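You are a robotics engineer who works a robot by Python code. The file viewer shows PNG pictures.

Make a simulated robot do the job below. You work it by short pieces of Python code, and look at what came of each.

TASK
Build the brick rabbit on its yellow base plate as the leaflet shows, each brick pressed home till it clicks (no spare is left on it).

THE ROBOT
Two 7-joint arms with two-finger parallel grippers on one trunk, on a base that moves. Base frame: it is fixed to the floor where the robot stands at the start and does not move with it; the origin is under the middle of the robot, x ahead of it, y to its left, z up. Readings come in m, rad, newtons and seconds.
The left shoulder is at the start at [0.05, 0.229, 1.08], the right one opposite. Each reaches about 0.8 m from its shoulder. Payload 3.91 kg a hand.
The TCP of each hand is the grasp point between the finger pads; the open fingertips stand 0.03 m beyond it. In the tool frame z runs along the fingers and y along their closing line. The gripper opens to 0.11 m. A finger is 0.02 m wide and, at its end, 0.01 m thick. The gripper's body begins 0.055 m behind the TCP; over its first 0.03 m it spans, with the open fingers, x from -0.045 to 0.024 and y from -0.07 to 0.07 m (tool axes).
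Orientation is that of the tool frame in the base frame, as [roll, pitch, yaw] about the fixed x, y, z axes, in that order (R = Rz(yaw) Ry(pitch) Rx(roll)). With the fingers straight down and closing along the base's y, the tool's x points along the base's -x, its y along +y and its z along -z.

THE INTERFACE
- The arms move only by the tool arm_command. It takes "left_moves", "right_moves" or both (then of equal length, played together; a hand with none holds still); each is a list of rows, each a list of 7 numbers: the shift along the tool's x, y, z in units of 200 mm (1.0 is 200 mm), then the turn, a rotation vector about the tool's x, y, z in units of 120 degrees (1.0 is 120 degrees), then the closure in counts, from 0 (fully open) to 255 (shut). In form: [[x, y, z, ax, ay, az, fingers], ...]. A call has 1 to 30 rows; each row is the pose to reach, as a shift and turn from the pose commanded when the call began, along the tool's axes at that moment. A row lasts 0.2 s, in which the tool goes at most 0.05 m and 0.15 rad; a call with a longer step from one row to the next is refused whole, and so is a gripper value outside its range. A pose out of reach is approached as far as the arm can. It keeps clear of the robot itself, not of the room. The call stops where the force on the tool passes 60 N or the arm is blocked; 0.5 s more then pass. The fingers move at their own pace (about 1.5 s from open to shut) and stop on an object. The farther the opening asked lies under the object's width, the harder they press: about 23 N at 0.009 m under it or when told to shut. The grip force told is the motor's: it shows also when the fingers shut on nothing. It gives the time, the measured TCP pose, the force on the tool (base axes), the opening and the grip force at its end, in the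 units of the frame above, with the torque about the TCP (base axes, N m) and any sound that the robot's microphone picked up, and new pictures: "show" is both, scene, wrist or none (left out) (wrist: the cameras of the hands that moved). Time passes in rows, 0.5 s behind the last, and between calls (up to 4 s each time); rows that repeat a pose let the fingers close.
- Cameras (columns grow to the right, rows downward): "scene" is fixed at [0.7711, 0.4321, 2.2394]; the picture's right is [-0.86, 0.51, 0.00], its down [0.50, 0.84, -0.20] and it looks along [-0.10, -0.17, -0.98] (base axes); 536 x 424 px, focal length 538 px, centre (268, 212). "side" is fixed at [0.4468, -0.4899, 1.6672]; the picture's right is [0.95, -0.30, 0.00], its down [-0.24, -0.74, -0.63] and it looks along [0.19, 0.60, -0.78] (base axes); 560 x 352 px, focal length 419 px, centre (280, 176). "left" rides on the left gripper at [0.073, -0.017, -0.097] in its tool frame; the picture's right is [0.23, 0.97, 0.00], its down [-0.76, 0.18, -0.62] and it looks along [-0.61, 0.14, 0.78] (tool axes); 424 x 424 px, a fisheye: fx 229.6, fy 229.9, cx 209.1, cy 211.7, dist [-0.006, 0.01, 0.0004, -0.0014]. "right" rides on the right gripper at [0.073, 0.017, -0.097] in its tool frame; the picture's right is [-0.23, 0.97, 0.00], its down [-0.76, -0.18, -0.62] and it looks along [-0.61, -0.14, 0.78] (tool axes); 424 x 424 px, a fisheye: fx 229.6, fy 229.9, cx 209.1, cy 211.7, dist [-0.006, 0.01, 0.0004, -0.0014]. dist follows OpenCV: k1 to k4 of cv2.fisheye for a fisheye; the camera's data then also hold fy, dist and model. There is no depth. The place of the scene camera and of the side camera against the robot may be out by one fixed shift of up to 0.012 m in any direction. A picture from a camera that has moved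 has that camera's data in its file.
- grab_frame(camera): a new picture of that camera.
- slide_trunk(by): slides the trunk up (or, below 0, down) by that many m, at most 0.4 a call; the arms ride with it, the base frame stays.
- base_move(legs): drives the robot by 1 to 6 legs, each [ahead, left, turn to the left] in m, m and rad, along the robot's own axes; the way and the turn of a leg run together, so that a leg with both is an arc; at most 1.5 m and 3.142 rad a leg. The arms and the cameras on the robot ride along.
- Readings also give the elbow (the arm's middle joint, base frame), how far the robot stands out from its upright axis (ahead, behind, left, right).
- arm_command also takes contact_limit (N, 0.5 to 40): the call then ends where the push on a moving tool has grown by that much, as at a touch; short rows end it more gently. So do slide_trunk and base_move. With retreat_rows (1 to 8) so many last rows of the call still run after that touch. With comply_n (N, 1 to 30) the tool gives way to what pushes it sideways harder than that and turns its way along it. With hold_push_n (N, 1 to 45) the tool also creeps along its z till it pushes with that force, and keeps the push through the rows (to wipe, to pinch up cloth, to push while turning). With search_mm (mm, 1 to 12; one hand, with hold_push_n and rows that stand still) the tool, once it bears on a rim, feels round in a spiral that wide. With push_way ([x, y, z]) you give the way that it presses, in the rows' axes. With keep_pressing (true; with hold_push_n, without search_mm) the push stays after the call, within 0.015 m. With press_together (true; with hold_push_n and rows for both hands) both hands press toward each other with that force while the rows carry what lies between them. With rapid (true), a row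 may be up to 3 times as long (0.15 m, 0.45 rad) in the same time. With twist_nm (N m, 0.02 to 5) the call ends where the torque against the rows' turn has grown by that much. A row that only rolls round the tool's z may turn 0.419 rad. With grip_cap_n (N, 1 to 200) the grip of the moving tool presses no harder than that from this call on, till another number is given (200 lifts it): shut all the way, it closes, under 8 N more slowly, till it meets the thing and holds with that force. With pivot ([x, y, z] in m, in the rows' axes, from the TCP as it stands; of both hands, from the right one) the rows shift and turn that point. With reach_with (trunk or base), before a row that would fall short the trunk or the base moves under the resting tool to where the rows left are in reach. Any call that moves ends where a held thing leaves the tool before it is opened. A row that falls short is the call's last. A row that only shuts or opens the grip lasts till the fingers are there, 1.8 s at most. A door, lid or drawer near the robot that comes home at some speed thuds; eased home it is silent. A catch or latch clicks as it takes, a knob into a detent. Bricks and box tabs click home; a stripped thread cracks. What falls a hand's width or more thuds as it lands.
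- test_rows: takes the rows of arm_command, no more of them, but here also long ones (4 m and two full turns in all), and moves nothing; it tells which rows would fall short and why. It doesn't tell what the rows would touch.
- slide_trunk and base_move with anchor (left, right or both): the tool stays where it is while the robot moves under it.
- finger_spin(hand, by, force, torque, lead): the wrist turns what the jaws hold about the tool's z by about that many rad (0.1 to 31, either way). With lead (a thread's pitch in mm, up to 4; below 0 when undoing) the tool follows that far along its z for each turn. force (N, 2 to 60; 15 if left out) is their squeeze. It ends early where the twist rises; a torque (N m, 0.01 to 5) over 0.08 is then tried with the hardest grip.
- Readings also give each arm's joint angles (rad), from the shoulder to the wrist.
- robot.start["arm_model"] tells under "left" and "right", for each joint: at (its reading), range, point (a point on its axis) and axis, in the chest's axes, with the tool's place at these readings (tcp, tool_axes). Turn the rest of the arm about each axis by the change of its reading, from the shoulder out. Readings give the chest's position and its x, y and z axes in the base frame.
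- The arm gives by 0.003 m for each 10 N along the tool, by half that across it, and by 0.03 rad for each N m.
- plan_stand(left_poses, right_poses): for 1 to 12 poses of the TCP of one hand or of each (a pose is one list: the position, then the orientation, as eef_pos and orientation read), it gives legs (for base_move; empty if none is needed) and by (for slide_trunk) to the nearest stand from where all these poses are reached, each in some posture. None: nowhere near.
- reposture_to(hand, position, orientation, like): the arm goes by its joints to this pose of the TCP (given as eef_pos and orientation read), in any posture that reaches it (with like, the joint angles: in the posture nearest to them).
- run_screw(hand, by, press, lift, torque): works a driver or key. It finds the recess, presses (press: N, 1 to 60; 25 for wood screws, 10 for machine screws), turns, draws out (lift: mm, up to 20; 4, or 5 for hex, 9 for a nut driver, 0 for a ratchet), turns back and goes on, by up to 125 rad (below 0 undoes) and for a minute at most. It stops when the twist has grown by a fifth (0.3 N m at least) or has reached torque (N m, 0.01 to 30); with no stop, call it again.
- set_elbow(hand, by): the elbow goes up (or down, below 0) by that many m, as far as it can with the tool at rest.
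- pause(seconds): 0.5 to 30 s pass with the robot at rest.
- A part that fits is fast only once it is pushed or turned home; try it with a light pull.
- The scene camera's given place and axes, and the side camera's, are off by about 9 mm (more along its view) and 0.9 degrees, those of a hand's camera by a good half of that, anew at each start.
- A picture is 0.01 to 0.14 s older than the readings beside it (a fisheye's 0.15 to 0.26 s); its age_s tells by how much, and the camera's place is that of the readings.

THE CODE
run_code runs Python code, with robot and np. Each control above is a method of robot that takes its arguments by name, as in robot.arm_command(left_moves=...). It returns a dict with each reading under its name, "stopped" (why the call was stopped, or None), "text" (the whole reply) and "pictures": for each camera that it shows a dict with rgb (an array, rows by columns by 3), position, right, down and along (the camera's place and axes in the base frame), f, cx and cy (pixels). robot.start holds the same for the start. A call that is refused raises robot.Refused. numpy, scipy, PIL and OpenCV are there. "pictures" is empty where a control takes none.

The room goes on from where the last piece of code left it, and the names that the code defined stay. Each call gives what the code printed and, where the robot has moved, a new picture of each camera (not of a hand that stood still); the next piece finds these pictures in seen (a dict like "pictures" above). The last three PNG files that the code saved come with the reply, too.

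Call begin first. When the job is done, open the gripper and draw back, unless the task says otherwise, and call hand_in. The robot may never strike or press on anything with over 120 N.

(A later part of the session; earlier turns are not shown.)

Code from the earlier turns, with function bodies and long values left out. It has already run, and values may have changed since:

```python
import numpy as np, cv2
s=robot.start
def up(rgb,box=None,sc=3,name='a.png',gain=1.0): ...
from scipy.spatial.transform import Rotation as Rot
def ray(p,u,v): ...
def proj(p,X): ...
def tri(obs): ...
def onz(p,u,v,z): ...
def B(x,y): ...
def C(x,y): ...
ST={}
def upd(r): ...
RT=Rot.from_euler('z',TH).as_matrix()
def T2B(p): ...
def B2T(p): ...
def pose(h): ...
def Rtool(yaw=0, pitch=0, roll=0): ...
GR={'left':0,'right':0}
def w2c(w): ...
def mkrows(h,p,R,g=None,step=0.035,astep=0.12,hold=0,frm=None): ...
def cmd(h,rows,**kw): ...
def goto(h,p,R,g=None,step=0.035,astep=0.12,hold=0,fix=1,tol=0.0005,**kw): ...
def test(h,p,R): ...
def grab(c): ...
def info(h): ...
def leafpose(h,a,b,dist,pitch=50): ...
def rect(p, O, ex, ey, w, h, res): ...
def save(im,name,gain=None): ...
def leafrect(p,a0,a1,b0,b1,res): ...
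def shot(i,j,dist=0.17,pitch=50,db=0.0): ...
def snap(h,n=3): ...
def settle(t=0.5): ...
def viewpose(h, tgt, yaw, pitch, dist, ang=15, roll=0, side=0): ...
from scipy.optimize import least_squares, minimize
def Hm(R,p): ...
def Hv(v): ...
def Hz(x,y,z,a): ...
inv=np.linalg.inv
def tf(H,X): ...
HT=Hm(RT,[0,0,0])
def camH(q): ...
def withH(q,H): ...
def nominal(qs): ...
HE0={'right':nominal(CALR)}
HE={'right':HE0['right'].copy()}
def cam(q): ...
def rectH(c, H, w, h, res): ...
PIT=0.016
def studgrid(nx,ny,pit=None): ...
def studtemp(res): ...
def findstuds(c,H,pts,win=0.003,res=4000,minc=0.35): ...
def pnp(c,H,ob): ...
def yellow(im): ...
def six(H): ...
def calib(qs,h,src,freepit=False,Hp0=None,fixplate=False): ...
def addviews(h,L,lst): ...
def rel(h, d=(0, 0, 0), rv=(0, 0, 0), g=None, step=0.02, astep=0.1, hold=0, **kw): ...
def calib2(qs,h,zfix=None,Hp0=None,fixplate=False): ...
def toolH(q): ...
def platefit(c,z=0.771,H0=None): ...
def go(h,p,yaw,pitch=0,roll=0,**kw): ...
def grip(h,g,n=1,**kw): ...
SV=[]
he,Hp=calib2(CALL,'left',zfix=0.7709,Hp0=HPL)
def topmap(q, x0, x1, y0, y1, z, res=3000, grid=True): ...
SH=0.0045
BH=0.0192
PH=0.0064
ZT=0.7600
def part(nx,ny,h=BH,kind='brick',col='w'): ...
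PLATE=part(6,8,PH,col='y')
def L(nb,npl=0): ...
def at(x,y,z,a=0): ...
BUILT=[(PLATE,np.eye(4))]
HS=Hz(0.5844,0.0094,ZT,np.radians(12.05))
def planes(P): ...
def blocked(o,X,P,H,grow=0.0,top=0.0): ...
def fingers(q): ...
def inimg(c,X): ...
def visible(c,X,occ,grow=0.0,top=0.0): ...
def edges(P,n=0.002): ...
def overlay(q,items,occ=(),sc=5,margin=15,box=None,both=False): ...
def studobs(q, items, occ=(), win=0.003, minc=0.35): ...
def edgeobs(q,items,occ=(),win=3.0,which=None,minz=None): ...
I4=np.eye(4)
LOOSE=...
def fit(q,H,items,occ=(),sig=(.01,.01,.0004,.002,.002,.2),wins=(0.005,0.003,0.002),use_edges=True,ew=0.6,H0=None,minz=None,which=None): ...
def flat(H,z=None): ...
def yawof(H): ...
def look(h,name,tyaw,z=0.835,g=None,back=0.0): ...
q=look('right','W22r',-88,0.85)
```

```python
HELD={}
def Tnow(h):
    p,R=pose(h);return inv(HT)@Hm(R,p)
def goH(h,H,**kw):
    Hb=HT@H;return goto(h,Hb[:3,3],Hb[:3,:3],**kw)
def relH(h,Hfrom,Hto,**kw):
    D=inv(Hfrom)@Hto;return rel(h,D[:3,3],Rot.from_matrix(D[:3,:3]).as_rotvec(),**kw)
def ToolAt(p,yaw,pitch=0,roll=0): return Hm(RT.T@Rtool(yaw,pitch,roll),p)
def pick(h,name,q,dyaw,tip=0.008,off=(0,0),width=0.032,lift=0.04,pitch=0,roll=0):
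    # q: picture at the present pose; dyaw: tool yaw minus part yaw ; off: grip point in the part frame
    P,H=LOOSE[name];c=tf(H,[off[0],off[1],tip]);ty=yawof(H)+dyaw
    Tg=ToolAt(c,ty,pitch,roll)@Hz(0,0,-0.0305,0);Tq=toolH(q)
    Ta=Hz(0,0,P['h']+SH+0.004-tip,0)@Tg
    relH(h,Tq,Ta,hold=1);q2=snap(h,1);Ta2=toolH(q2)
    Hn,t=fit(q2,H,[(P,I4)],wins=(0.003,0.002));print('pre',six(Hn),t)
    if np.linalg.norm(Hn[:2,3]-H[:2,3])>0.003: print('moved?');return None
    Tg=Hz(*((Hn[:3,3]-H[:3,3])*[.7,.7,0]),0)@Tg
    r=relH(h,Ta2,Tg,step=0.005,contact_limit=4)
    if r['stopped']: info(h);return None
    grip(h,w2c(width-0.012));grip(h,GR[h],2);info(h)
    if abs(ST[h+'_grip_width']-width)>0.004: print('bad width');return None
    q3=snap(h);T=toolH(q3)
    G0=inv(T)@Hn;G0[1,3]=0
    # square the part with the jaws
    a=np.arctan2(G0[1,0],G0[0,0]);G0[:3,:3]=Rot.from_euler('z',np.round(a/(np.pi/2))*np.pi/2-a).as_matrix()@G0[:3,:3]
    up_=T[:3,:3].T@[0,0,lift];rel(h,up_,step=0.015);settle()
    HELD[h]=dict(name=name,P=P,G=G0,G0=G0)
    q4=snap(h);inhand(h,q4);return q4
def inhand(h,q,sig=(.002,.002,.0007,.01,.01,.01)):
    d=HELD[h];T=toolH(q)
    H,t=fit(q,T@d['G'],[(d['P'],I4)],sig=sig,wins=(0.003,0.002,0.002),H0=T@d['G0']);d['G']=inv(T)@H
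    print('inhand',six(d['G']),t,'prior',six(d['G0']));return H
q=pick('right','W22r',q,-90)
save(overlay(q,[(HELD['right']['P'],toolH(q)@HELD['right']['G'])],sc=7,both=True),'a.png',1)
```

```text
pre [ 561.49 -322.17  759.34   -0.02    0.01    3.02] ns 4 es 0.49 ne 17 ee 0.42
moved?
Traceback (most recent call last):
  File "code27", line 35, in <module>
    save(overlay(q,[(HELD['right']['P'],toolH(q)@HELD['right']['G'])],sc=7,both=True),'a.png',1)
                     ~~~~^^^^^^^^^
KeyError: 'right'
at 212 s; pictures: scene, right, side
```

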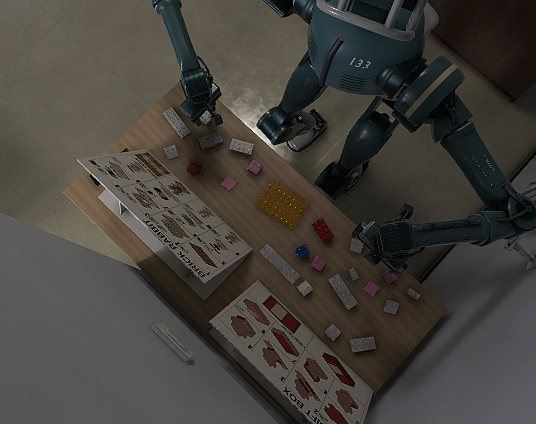

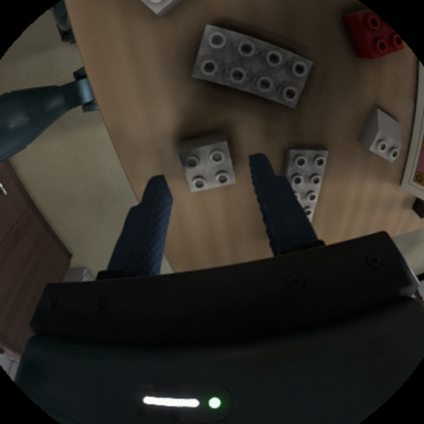

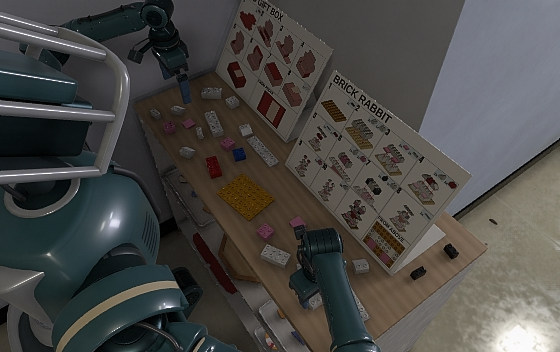

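```python
P,H=LOOSE['W22r']
for k in range(5):
    settle(); q=snap('right')
    A=inv(HT)@Hm(q['tR'],q['tp']);Bq=inv(HT)@camH(q)@inv(HE0['right'])
    H2,t=fit(q,H,[(P,I4)],sig=(.01,.01,.003,.002,.002,.2)); 
    print(six(A),six(Bq)[:3],'| brick',six(H2),t,'| in tool',six(inv(toolH(q))@H2)[:3],ST['chest position'])
    rel('right',(0,0,-0.002 if k%2==0 else 0.002))
```

```text
[ 561.49 -323.73  816.3   179.79   -0.11   92.82] [ 561.65 -324.78  816.53] | brick [ 560.96 -324.5   760.16    0.01   -0.01    3.1 ] ns 4 es 0.14 ne 19 ee 0.19 | in tool [-0.3  -0.83 56.25] [0.205, -0.0504, 1.0954]
[ 561.41 -325.48  818.5   179.79   -0.11   92.82] [ 560.6  -325.07  817.19] | brick [ 560.37 -325.4   759.45    0.01   -0.01    3.31] ns 4 es 0.14 ne 20 ee 0.20 | in tool [-0.19 -0.88 58.39] [0.2051, -0.0504, 1.0954]
[ 560.49 -324.7   816.5   179.79   -0.11   92.82] [ 559.94 -325.08  816.86] | brick [ 559.63 -324.93  760.55    0.01   -0.01    3.16] ns 4 es 0.17 ne 19 ee 0.18 | in tool [-0.13 -0.78 56.12] [0.2051, -0.0504, 1.0954]
[ 559.76 -323.97  817.4   179.79   -0.11   92.82] [ 559.63 -324.03  818.76] | brick [ 559.75 -324.72  759.88    0.01   -0.01    2.94] ns 4 es 0.15 ne 19 ee 0.18 | in tool [-0.84 -0.19 58.19] [0.2051, -0.0504, 1.0954]
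[ 561.02 -324.64  816.2   179.79   -0.11   92.82] [ 560.67 -324.14  815.77] | brick [ 560.24 -324.35  759.94    0.01   -0.01    3.17] ns 4 es 0.17 ne 19 ee 0.19 | in tool [-0.08 -0.77 56.04] [0.2051, -0.0504, 1.0954]
at 217 s; pictures: scene, side
```

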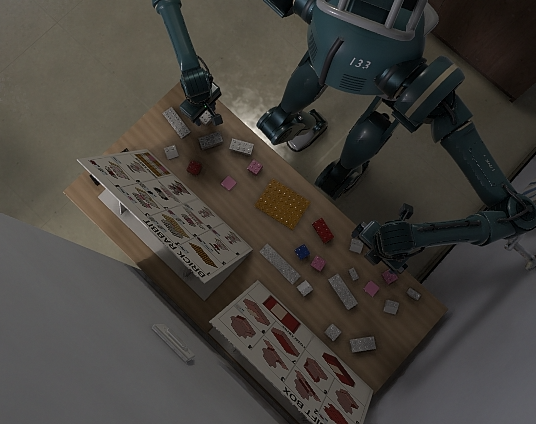

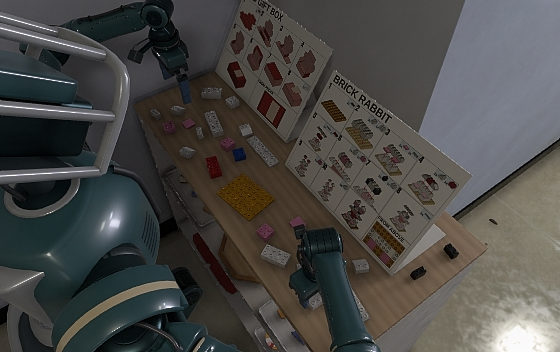

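```python
def rest(h,n=3): settle(0.6); return snap(h,n)
SIGL=(.01,.01,.001,.002,.002,.2)
def look(h,name,tyaw,z=0.85,g=None,back=0.0):
    P,H=LOOSE[name]; a=np.radians(tyaw)
    go(h,[H[0,3]+back*np.cos(a),H[1,3]+back*np.sin(a),z],tyaw,g=g,fix=0); q=rest(h)
    H2,t=fit(q,H,[(P,I4)],sig=SIGL); print('look',name,six(H2),t); LOOSE[name]=(P,flat(H2,ZT))
    return q
def pick(h,name,dyaw,tip=0.008,off=(0,0),width=0.032,lift=0.04,pitch=0,roll=0,occ=()):
    P,H=LOOSE[name]
    tg=lambda H: ToolAt(tf(H,[off[0],off[1],tip]),yawof(H)+dyaw,pitch,roll)@Hz(0,0,-0.0305,0)
    goH(h,Hz(0,0,P['h']+SH+0.006-tip,0)@tg(H),fix=0);q2=rest(h)
    Hn,t=fit(q2,H,[(P,I4)],occ,sig=SIGL,wins=(0.003,0.002,0.002));print('pre',six(Hn),t)
    if np.linalg.norm(Hn[:2,3]-H[:2,3])>0.003: print('moved?');return None
    Tg=tg(flat(Hn))
    r=relH(h,toolH(q2),Tg,step=0.005,contact_limit=4)
    if r['stopped']: info(h);return None
    q3=rest(h);H3,t=fit(q3,Hn,[(P,I4)],occ,sig=SIGL,wins=(0.002,0.002));G0=inv(toolH(q3))@H3;print('open',six(G0),t)
    grip(h,w2c(width-0.012));grip(h,GR[h],2);info(h)
    if abs(ST[h+'_grip_width']-width)>0.004: print('bad width');return None
    T=toolH(q3);G0[1,3]=0
    a=np.arctan2(G0[1,0],G0[0,0]);G0[:3,:3]=Rot.from_euler('z',np.round(a/(np.pi/2))*np.pi/2-a).as_matrix()@G0[:3,:3]
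    rel(h,T[:3,:3].T@[0,0,lift],step=0.015)
    HELD[h]=dict(name=name,P=P,G=G0,G0=G0)
    q4=rest(h);inhand(h,q4);return q4
def showheld(h,q,name='a.png',sc=7):
    save(overlay(q,[(HELD[h]['P'],toolH(q)@HELD[h]['G'])],sc=sc,both=True),name,1)
LOOSE['W22r']=(P,at(560.2,-324.7,ZT,3.1))
q=pick('right','W22r',-90)
showheld('right',q)
```

```text
pre [ 560.23 -325.12  759.98    0.01   -0.02    3.34] ns 4 es 0.16 ne 20 ee 0.21
open [  -0.1     1.97   38.65 -179.78    0.22   90.33] ns 4 es 0.10 ne 20 ee 0.24
right T [ 0.5588 -0.3256  0.799 ] z [-0.0024 -0.0031 -1.    ] y [ 0.9983  0.0582 -0.0026] F [0.0, -0.6, 1.0] w 0.0306 gf 22.4 elb [ 0.4223 -0.5781  1.0713] q [1.461, 0.967, -1.81, 2.079, -1.789, 1.319, -0.489]
inhand [  -0.6     0.1    39.21 -179.63    0.02   89.94] ns 4 es 0.42 ne 11 ee 0.20 prior [  -0.1     0.     38.65 -179.78    0.22   90.  ]
at 223 s; pictures: scene, right, side, a.png
```

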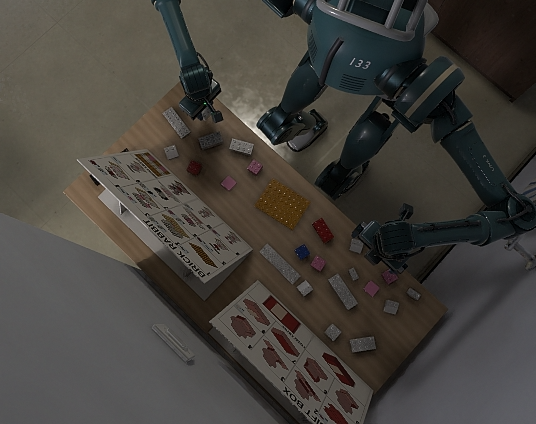

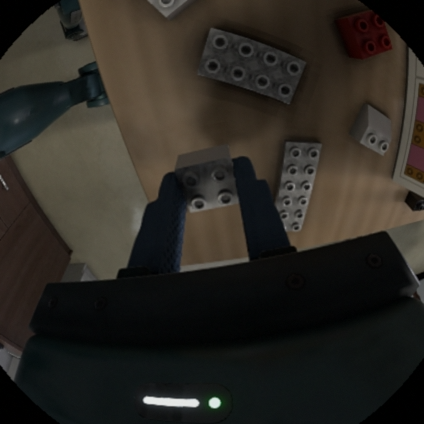

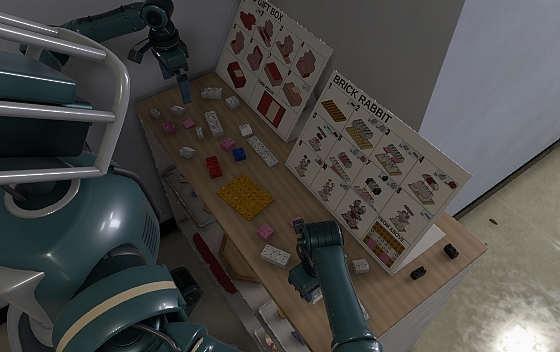

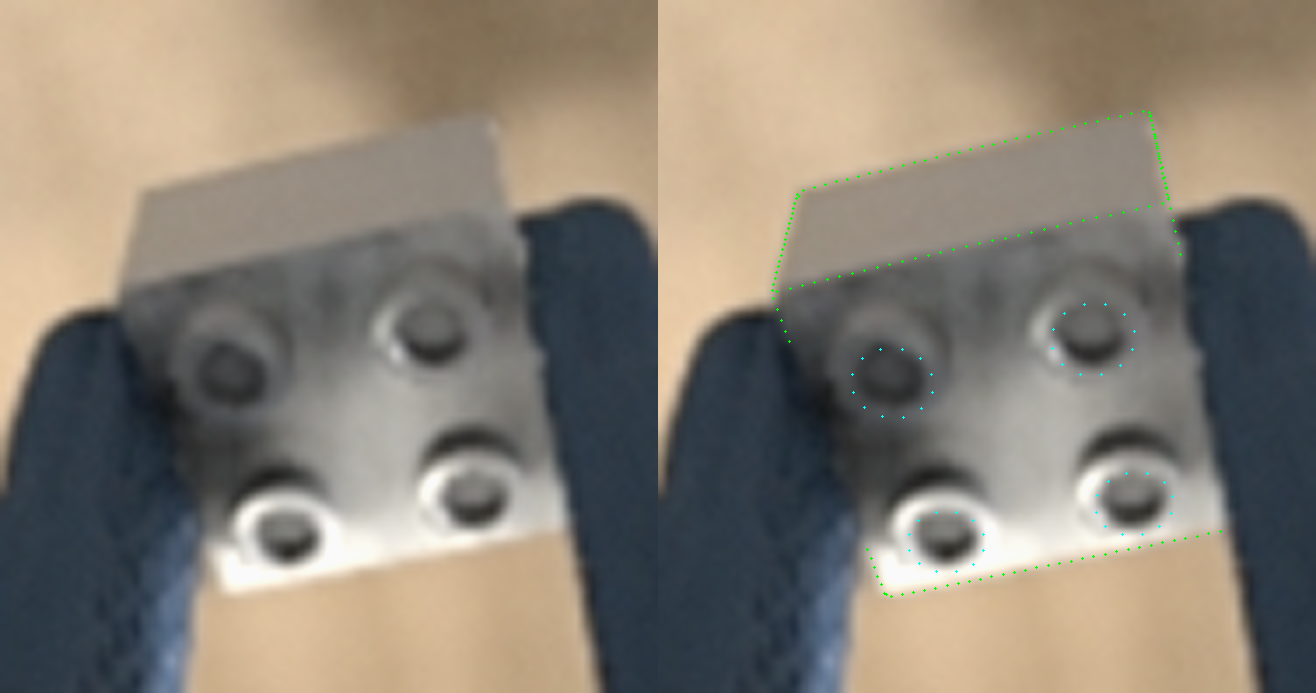

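```python
SIGS=(.01,.01,.0015,.003,.003,.1)
def seeS(h,q,wins=(0.004,0.002,0.002),occ=None,**kw):
    global HS
    if occ is None: occ=[(HELD[h]['P'],toolH(q)@HELD[h]['G'])] if h in HELD else []
    H,t=fit(q,HS,BUILT,occ,sig=SIGS,wins=wins,**kw)
    HS=flat(H,ZT)
    return H,t
def err(h,q,H,Ht):
    return inv(H@Ht)@toolH(q)@HELD[h]['G']
def servo(h,Ht,dz,off=(0,0),n=4,tol=0.0003,atol=0.25,gain=1.0,refit=False,**kw):
    # bring held part to target Ht (structure frame), dz above, off sideways (structure axes)
    Hg=Hz(off[0],off[1],dz,0)@Ht
    for k in range(n+1):
        q=rest(h)
        if refit: inhand(h,q)
        H,t=seeS(h,q); E=err(h,q,H,Hg); e=six(E); print(' servo',e,t,'F',ST[h+'_ft_force'])
        if k==n or (np.linalg.norm(e[:2])<tol*1000 and abs(e[2])<0.6 and abs(e[5])<atol and np.abs(e[3:5]).max()<0.5): break
        T=toolH(q);Tg=H@Hg@inv(HELD[h]['G'])
        D=inv(T)@Tg;r=rel(h,D[:3,3]*gain,Rot.from_matrix(D[:3,:3]).as_rotvec()*gain,step=0.005,contact_limit=4,**kw)
        if r['stopped']: break
    return q,H
def showS(h,q,H,name='a.png',sc=5):
    its=[(P,H@Hp) for P,Hp in BUILT]+([(HELD[h]['P'],toolH(q)@HELD[h]['G'])] if h in HELD else [])
    save(overlay(q,its,sc=sc),name,1)
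def over(h,Ht,dz,zsafe):
    T=Tnow(h);Tg=HS@Hz(0,0,dz,0)@Ht@inv(HELD[h]['G'])
    if T[2,3]<zsafe-0.003: goH(h,Hz(0,0,zsafe-T[2,3],0)@T,fix=0)
    goH(h,Hz(0,0,max(0,zsafe-Tg[2,3]),0)@Tg,fix=0)
    goH(h,Tg,fix=0,step=0.02)
Ht=at(0,0,L(0))
over('right',Ht,0.03,0.85)
q,H=servo('right',Ht,0.025,n=2); print(six(HS))
q,H=servo('right',Ht,0.007,n=5); print(six(HS)); showS('right',q,H)
```

```text
servo [-0.12  0.31  5.86  0.19 -0.48  0.34] ns 22 es 0.35 ne 45 ee 0.18 F [0.0, -1.1, 0.6]
 servo [-0.53  0.45 -0.38 -0.03 -0.03 -0.15] ns 24 es 0.34 ne 44 ee 0.28 F [-0.2, 0.8, 0.0]
 servo [ 0.05 -0.48 -0.33 -0.1  -0.05 -0.15] ns 22 es 0.38 ne 45 ee 0.18 F [0.6, -0.6, -0.3]
[583.98   9.12 760.     0.     0.    11.95]
 servo [-0.04 -0.41 17.66 -0.06 -0.06 -0.19] ns 22 es 0.40 ne 44 ee 0.18 F [0.4, -0.5, 0.2]
 servo [ 0.07 -0.43  0.19 -0.11  0.37  0.16] ns 22 es 0.48 ne 47 ee 0.29 F [0.3, -0.7, -0.3]
 servo [ 0.03  0.11  0.2   0.13 -0.1   0.15] ns 22 es 0.43 ne 47 ee 0.32 F [-0.3, -0.1, 0.8]
[584.91   9.78 760.     0.     0.    11.9 ]
at 233 s; pictures: scene, right, side, a.png
```

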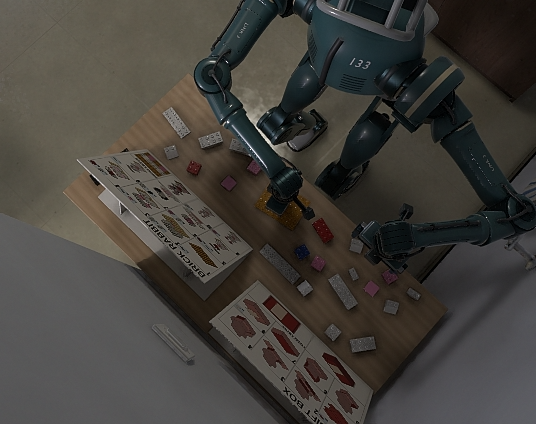

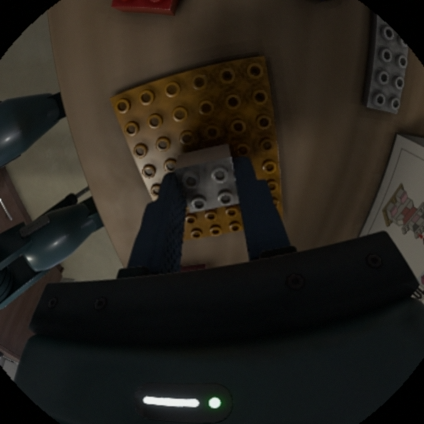

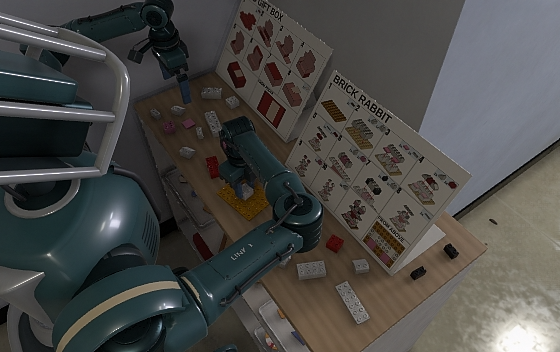

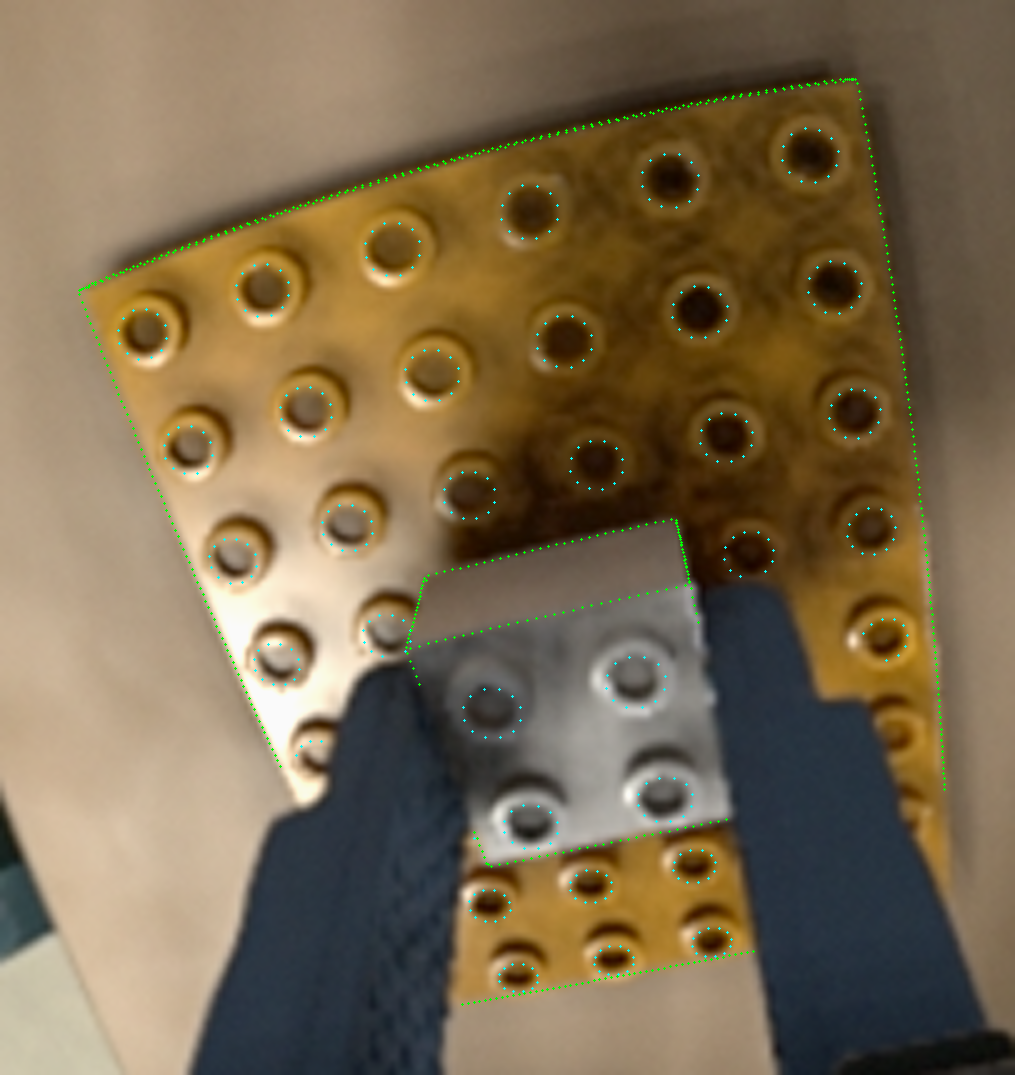

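```python
def extra(r):
    return {k:v for k,v in r.items() if k not in ST0KEYS}
ST0KEYS=set(s.keys())|{'pictures','text'}
def state(h,Ht,refit=True):
    q=rest(h)
    if refit: inhand(h,q,sig=(.002,.002,.003,.02,.02,.02))
    H,t=seeS(h,q);print(' state',six(err(h,q,H,Ht)),t,'F',ST[h+'_ft_force'],'Tq',ST[h+'_torque'],'S',six(HS)[[0,1,5]]);return q,H
r=rel('right',(0,0,0.008),step=0.001,contact_limit=4); print(extra(r))
q,H=state('right',Ht)
```

```text
STOPPED right stopped in row 7 (right hand): the force on the tool changed by as much as was asked; the commanded pose now lies on the row's line, as far along as the tool got
{"right joints allow a turn about the tool's z of": [3.316, -2.618], 'stopped in row 7 (right hand)': "the force on the tool changed by as much as was asked; the commanded pose now lies on the row's line, as far along as the tool got"}
inhand [  -0.19    0.35   38.92 -179.48    0.5    90.16] ns 4 es 0.34 ne 10 ee 0.11 prior [  -0.1     0.     38.65 -179.78    0.22   90.  ]
 state [ 0.26  0.1   3.31  0.26 -0.59 -0.07] ns 24 es 0.43 ne 47 ee 0.33 F [0.3, 0.6, -0.2] Tq [0.0, 0.01, 0.01] S [583.76   9.69  11.93]
at 236 s; pictures: scene, right, side
```

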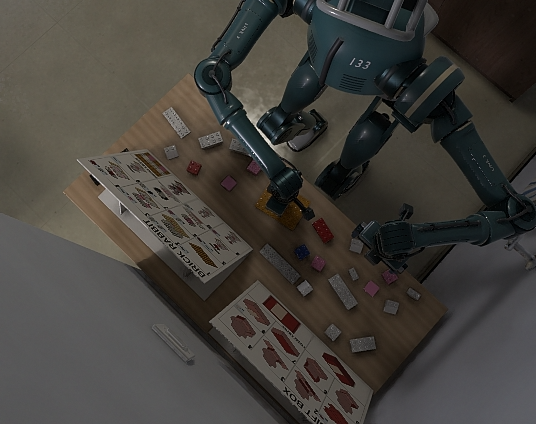

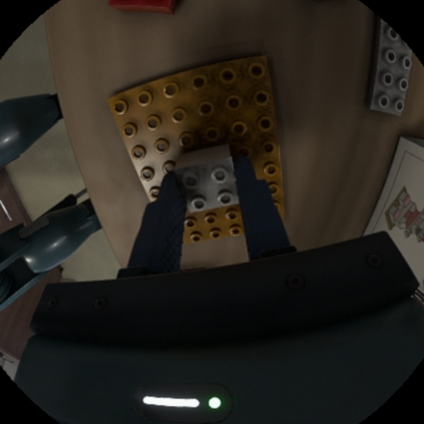

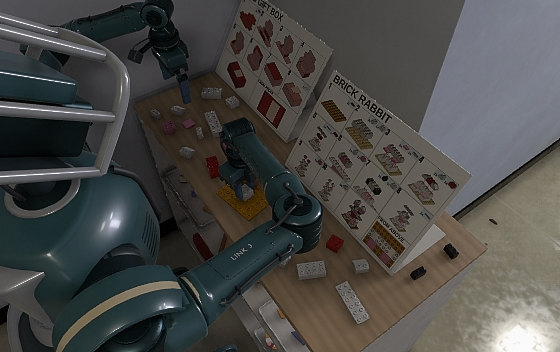

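```python
def short(r):
    keep=[l for l in r['text'].split('\n') if not l.startswith(('left_','right_','trunk','robot x','stands','chest','time_s','right joints','left joints'))]
    return ' | '.join(keep)
def press(h,F,n=8,**kw):
    r=cmd(h,[[0,0,0,0,0,0,GR[h]]]*n,hold_push_n=F,**kw);print(' press',F,'F',ST[h+'_ft_force'],'z',ST[h+'_eef_pos'][2],short(r));return r
r=press('right',18,10)
q,H=state('right',Ht)
```

```text
press 18 F [0.0, -3.6, 16.4] z 0.805 heard: click
inhand [  -0.31    0.3    38.9  -179.75    0.35   90.1 ] ns 4 es 0.36 ne 11 ee 0.10 prior [  -0.1     0.     38.65 -179.78    0.22   90.  ]
 state [ 0.23 -0.    0.16 -0.06 -0.55 -0.02] ns 25 es 0.45 ne 46 ee 0.29 F [-0.7, -2.2, 16.8] Tq [-0.17, 0.02, -0.01] S [584.49   9.53  11.92]
at 238 s; pictures: scene, right, side
```

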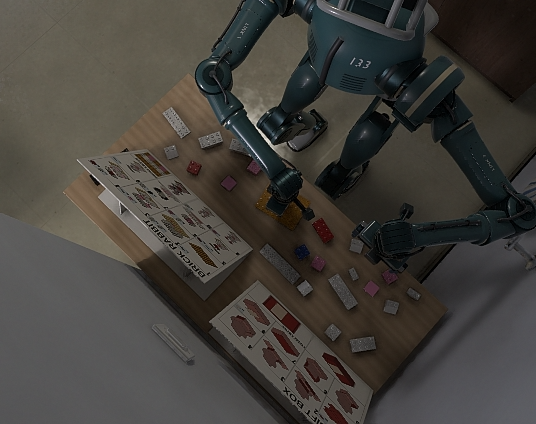

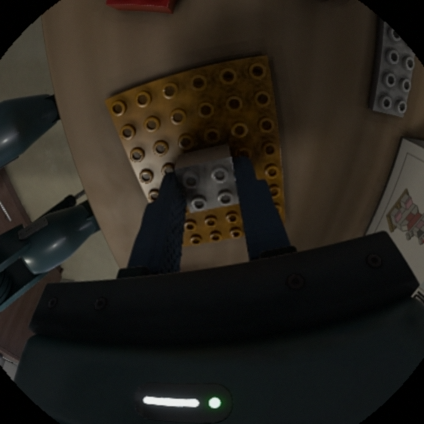

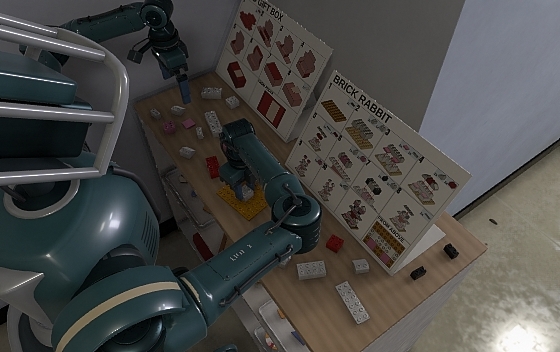

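```python
def unload(h,Fend=2.5):
    for k in range(6):
        settle(0.5);F=np.array(ST[h+'_ft_force'])
        if F[2]<Fend+1: break
        p,R=pose(h);rel(h,R.T@np.array([F[0]*0.00008,F[1]*0.00008,(F[2]-Fend*0.5)*0.00026]),step=0.003)
    print(' unloaded',F)
def release(h,Ht,up=0.035,extra=0.010,add=True):
    unload(h);w=ST[h+'_grip_width']
    grip(h,w2c(w+extra));grip(h,GR[h],1)
    d=HELD.pop(h)
    p,R=pose(h);r=rel(h,R.T@[0,0,up],step=0.005,contact_limit=5)
    if add: BUILT.append((d['P'],Ht));LOOSE.pop(d['name'],None)
    q=rest(h);H,t=seeS(h,q)
    H2,t2=fit(q,H@Ht,[(d['P'],I4)],[(P,H@Hp) for P,Hp in BUILT[:-1]],sig=(.002,.002,.003,.02,.02,.02),wins=(0.002,0.002))
    print(' placed',six(inv(H@Ht)@H2),t2,'| S',six(HS)[[0,1,5]],t);return q,H
q,H=release('right',Ht); showS('right',q,H,'a.png',4)
def transit(h,p,yaw,z,g=None,pitch=0):
    T=Tnow(h)
    if T[2,3]<z-0.003: goH(h,Hz(0,0,z-T[2,3],0)@T,fix=0)
    go(h,[p[0],p[1],z],yaw,pitch,g=g,fix=0)
H=LOOSE['W24b'][1]; ty=yawof(H)-90
transit('right',H[:2,3],ty,0.87,w2c(0.076))
q=look('right','W24b',ty)
q=pick('right','W24b',-90,width=0.064); showheld('right',q,'b.png',5)
```

```text
unloaded [ 0.3 -0.1  3.2]
 placed [ 0.48  0.61  0.93  0.51 -0.97 -0.14] ns 4 es 0.17 ne 20 ee 0.12 | S [584.09   9.16  11.94] ns 30 es 0.24 ne 66 ee 0.20
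look W24b [ 597.65 -263.86  760.84    0.03   -0.    -26.07] ns 8 es 0.36 ne 29 ee 0.31
pre [ 598.1  -264.66  760.62    0.04   -0.01  -25.94] ns 8 es 0.56 ne 29 ee 0.30
open [  0.15  -0.    38.43 179.85   0.04  89.63] ns 8 es 0.47 ne 29 ee 0.27
right T [ 0.5983 -0.264   0.7989] z [ 0.0003  0.0043 -1.    ] y [ 0.8988 -0.4384 -0.0016] F [0.2, -0.3, -0.6] w 0.0628 gf 23.3 elb [ 0.4657 -0.5277  1.0541] q [1.415, 0.74, -1.73, 1.901, -1.768, 1.356, 0.07]
inhand [  -0.08    0.15   38.83 -179.94   -0.02   90.17] ns 8 es 0.42 ne 22 ee 0.34 prior [  0.15   0.    38.43 179.85   0.04  90.  ]
at 255 s; pictures: scene, right, side, a.png, b.png
```

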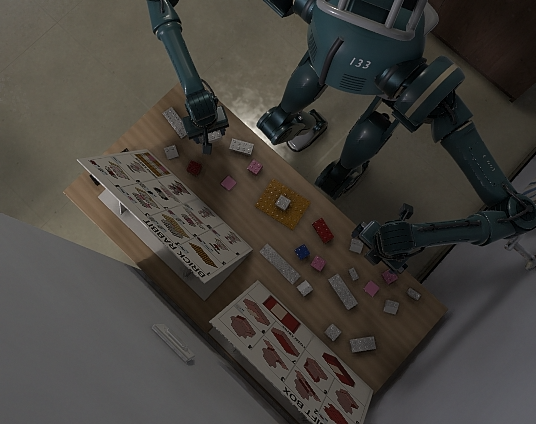

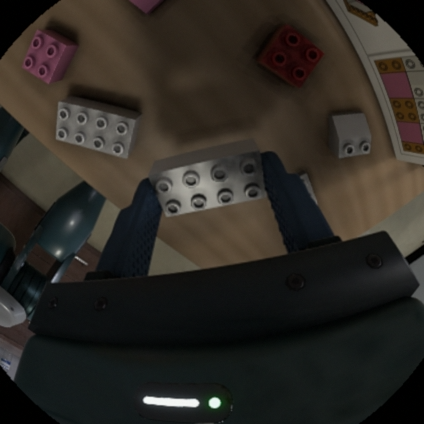

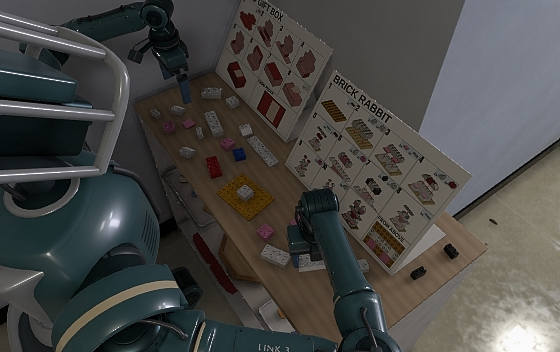

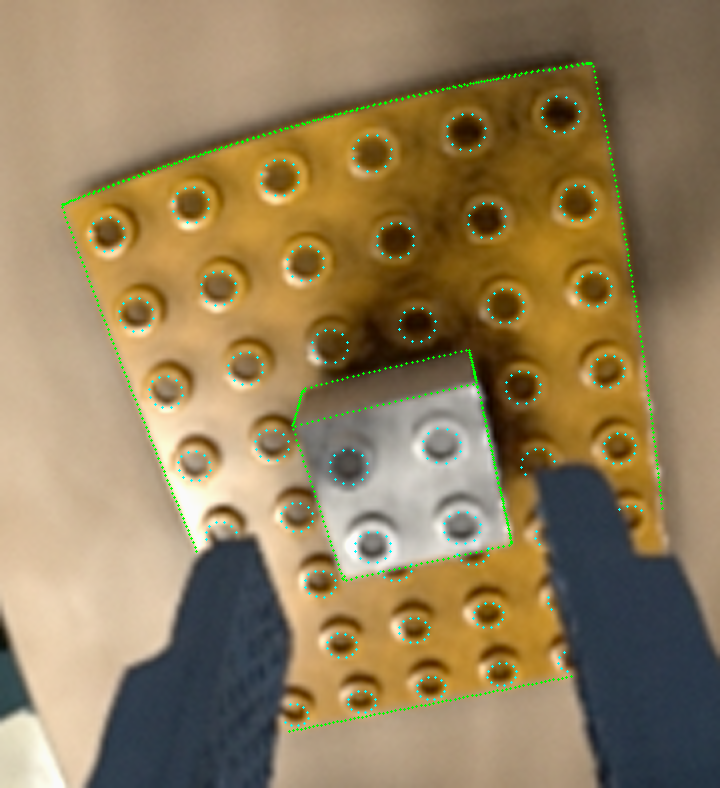

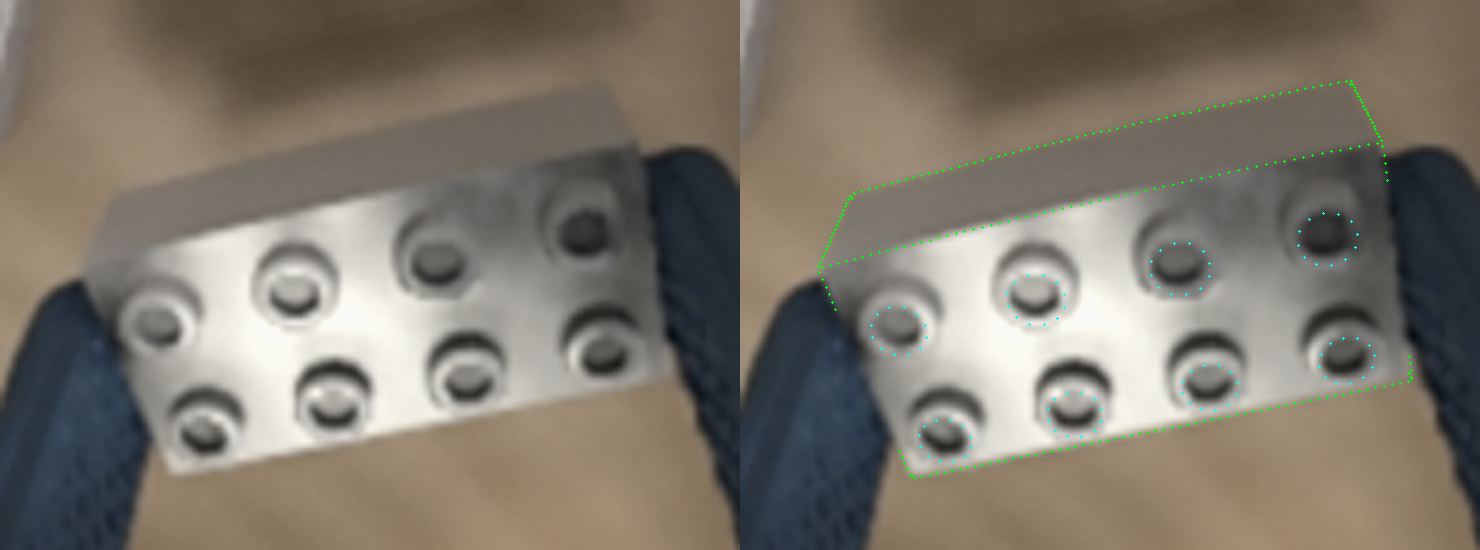

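```python
def touch(h,d=0.008,lim=4):
    p,R=pose(h);r=cmd(h,[[float(x) for x in list(R.T@[0,0,-0.001*k]/0.2)+[0,0,0,GR[h]]] for k in range(1,int(d*1000)+1)],contact_limit=lim);print(' touch',short(r)[:60]);return r
def align(h,Ht,zsafe,side=(0,0),hi=0.03):
    Hs=Hz(side[0],side[1],0,0)@Ht
    over(h,Hs,hi,zsafe)
    q,H=servo(h,Ht,hi-0.003,off=side,n=2,tol=0.0006)
    if side!=(0,0): q,H=servo(h,Ht,0.008,off=side,n=1)
    q,H=servo(h,Ht,0.0065,n=5)
    return q,H
Ht=at(-16,-32,L(0))
q,H=align('right',Ht,0.86,(0,-0.002)); showS('right',q,H,'a.png',4)
e=six(err('right',q,H,Ht))
if np.linalg.norm(e[:2])<0.6 and abs(e[2]-6.5)<1:
    touch('right'); q,H=state('right',Ht)
    r=press('right',20,10); q,H=state('right',Ht)
```

```text
servo [-0.24 -0.44  3.53  0.13 -0.02  0.06] ns 32 es 0.23 ne 50 ee 0.28 F [0.4, -0.2, 0.6]
 servo [-0.74  0.35 -0.4   0.11 -0.03  0.08] ns 32 es 0.24 ne 50 ee 0.24 F [0.0, 0.4, 0.0]
 servo [ 0.68 -0.04  0.58  0.13 -0.05  0.04] ns 32 es 0.24 ne 51 ee 0.23 F [-0.2, 0.9, -0.6]
 servo [ 0.63  0.02 19.56  0.13 -0.05  0.05] ns 32 es 0.25 ne 51 ee 0.25 F [-0.1, 0.6, 0.5]
 servo [ 0.77  0.14  0.95  0.2  -0.04  0.02] ns 27 es 0.30 ne 43 ee 0.18 F [-0.2, 0.5, -0.5]
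 servo [ 0.93 -2.02  2.63  0.21 -0.03  0.01] ns 27 es 0.27 ne 44 ee 0.18 F [-0.1, 0.8, -0.5]
 servo [-0.44 -0.   -1.04 -0.27  0.07 -0.26] ns 25 es 0.31 ne 43 ee 0.21 F [0.3, -0.1, 0.6]
 servo [-0.43 -0.09 -0.08 -0.23  0.06 -0.27] ns 26 es 0.27 ne 44 ee 0.21 F [-0.1, 0.4, -0.1]
 servo [ 0.21 -0.61  0.01  0.42 -0.09  0.18] ns 27 es 0.34 ne 44 ee 0.18 F [-0.4, -0.1, 0.0]
 servo [-0.28 -0.06 -0.01 -0.29  0.06  0.18] ns 28 es 0.36 ne 44 ee 0.20 F [0.5, -0.5, -0.3]
STOPPED right stopped in row 7 (right hand): the force on the tool changed by as much as was asked; the commanded pose now lies on the row's line, as far along as the tool got
 touch stopped in row 7 (right hand): the force on the tool changed
inhand [  -0.11    0.26   39.26 -179.88    0.52   89.73] ns 8 es 0.28 ne 18 ee 0.18 prior [  0.15   0.    38.43 179.85   0.04  90.  ]
 state [ 0.13 -0.1   3.14 -0.18 -0.54  0.17] ns 25 es 0.31 ne 42 ee 0.20 F [-0.5, -0.1, 0.0] Tq [0.03, 0.02, 0.01] S [583.8   10.81  12.47]
 press 20 F [-1.5, -3.5, 18.9] z 0.8078 
inhand [  -0.21    0.29   39.41 -179.91    0.66   89.78] ns 8 es 0.26 ne 17 ee 0.21 prior [  0.15   0.    38.43 179.85   0.04  90.  ]
 state [ 0.19 -0.17  2.15 -0.18 -0.78  0.11] ns 25 es 0.32 ne 51 ee 0.22 F [0.1, -3.7, 18.8] Tq [-0.13, 0.05, 0.0] S [583.6   11.12  12.5 ]
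at 274 s; pictures: scene, right, side, a.png
```

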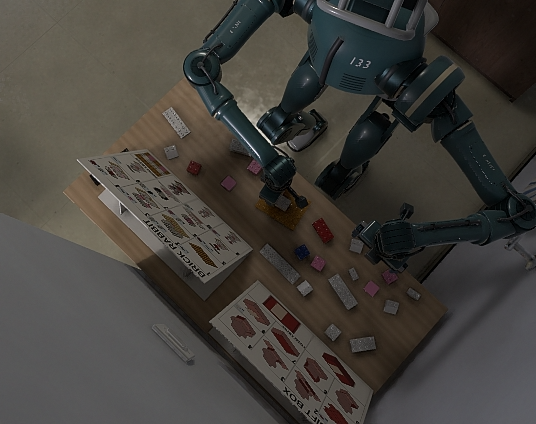

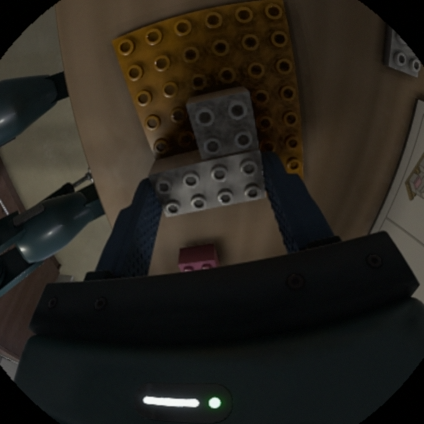

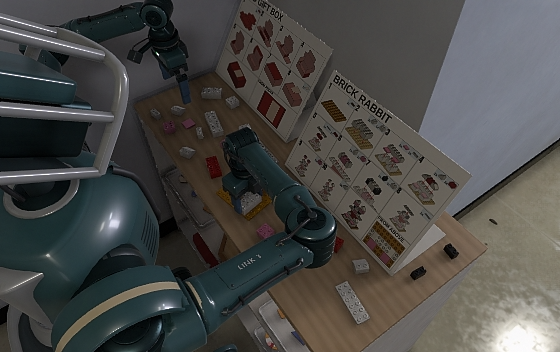

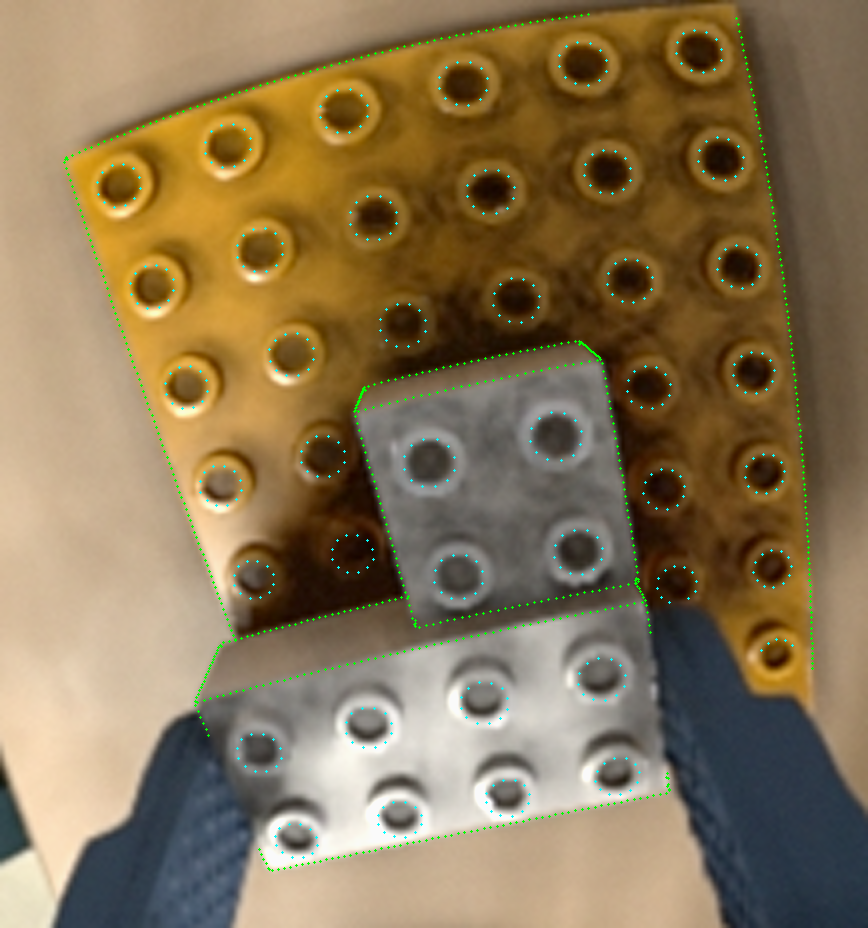

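```python
r=press('right',32,10); q,H=state('right',Ht)
```

```text
press 32 F [-0.6, -4.3, 30.3] z 0.8026 heard: click
inhand [  -0.54    0.11   36.56 -179.42    0.16   89.91] ns 8 es 0.23 ne 18 ee 0.22 prior [  0.15   0.    38.43 179.85   0.04  90.  ]
 state [ 0.07 -0.17 -0.01  0.14 -0.34  0.01] ns 25 es 0.38 ne 50 ee 0.30 F [-1.3, -4.1, 29.9] Tq [-0.14, 0.12, 0.07] S [584.02  11.29  12.46]
at 277 s; pictures: scene, right, side
```

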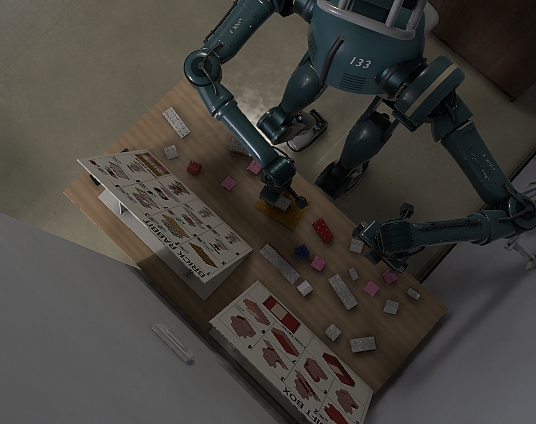

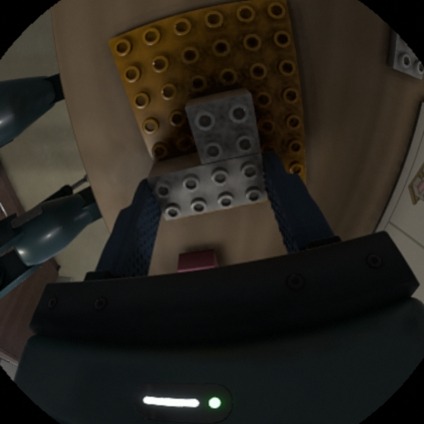

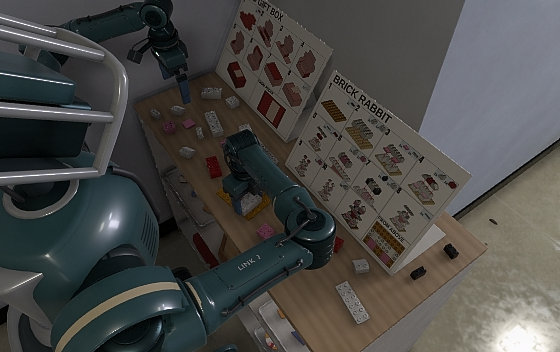

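```python
q,H=release('right',Ht); showS('right',q,H,'a.png',4)
H=LOOSE['W24a'][1]; ty=yawof(H)-90
transit('right',H[:2,3],ty,0.87,w2c(0.075))
q=look('right','W24a',ty)
q=pick('right','W24a',-90,width=0.064); showheld('right',q,'b.png',5)
```

```text
unloaded [ 0.3 -0.1  1.7]
 placed [ 0.19  0.21  0.2   0.44 -0.37  0.04] ns 8 es 0.16 ne 24 ee 0.18 | S [583.87  10.34  12.41] ns 39 es 0.24 ne 79 ee 0.27
look W24a [ 550.35 -187.54  760.01    0.02   -0.    -61.  ] ns 8 es 0.15 ne 28 ee 0.18
pre [ 549.19 -187.35  759.5     0.03   -0.01  -61.06] ns 8 es 0.23 ne 29 ee 0.18
open [  -1.61    0.31   38.71 -179.63    0.02   90.15] ns 8 es 0.29 ne 29 ee 0.12
right T [ 0.5503 -0.187   0.7975] z [-0.0041 -0.0029 -1.    ] y [ 0.4829 -0.8757  0.0006] F [-0.6, -1.0, -0.5] w 0.0626 gf 23.1 elb [ 0.5028 -0.4778  1.0435] q [1.401, 0.541, -1.733, 1.984, -1.801, 1.408, 0.962]
inhand [  -2.09    0.05   38.64 -179.76    0.15   90.04] ns 8 es 0.38 ne 21 ee 0.11 prior [  -1.61    0.     38.71 -179.63    0.02   90.  ]
at 296 s; pictures: scene, right, side, a.png, b.png
```

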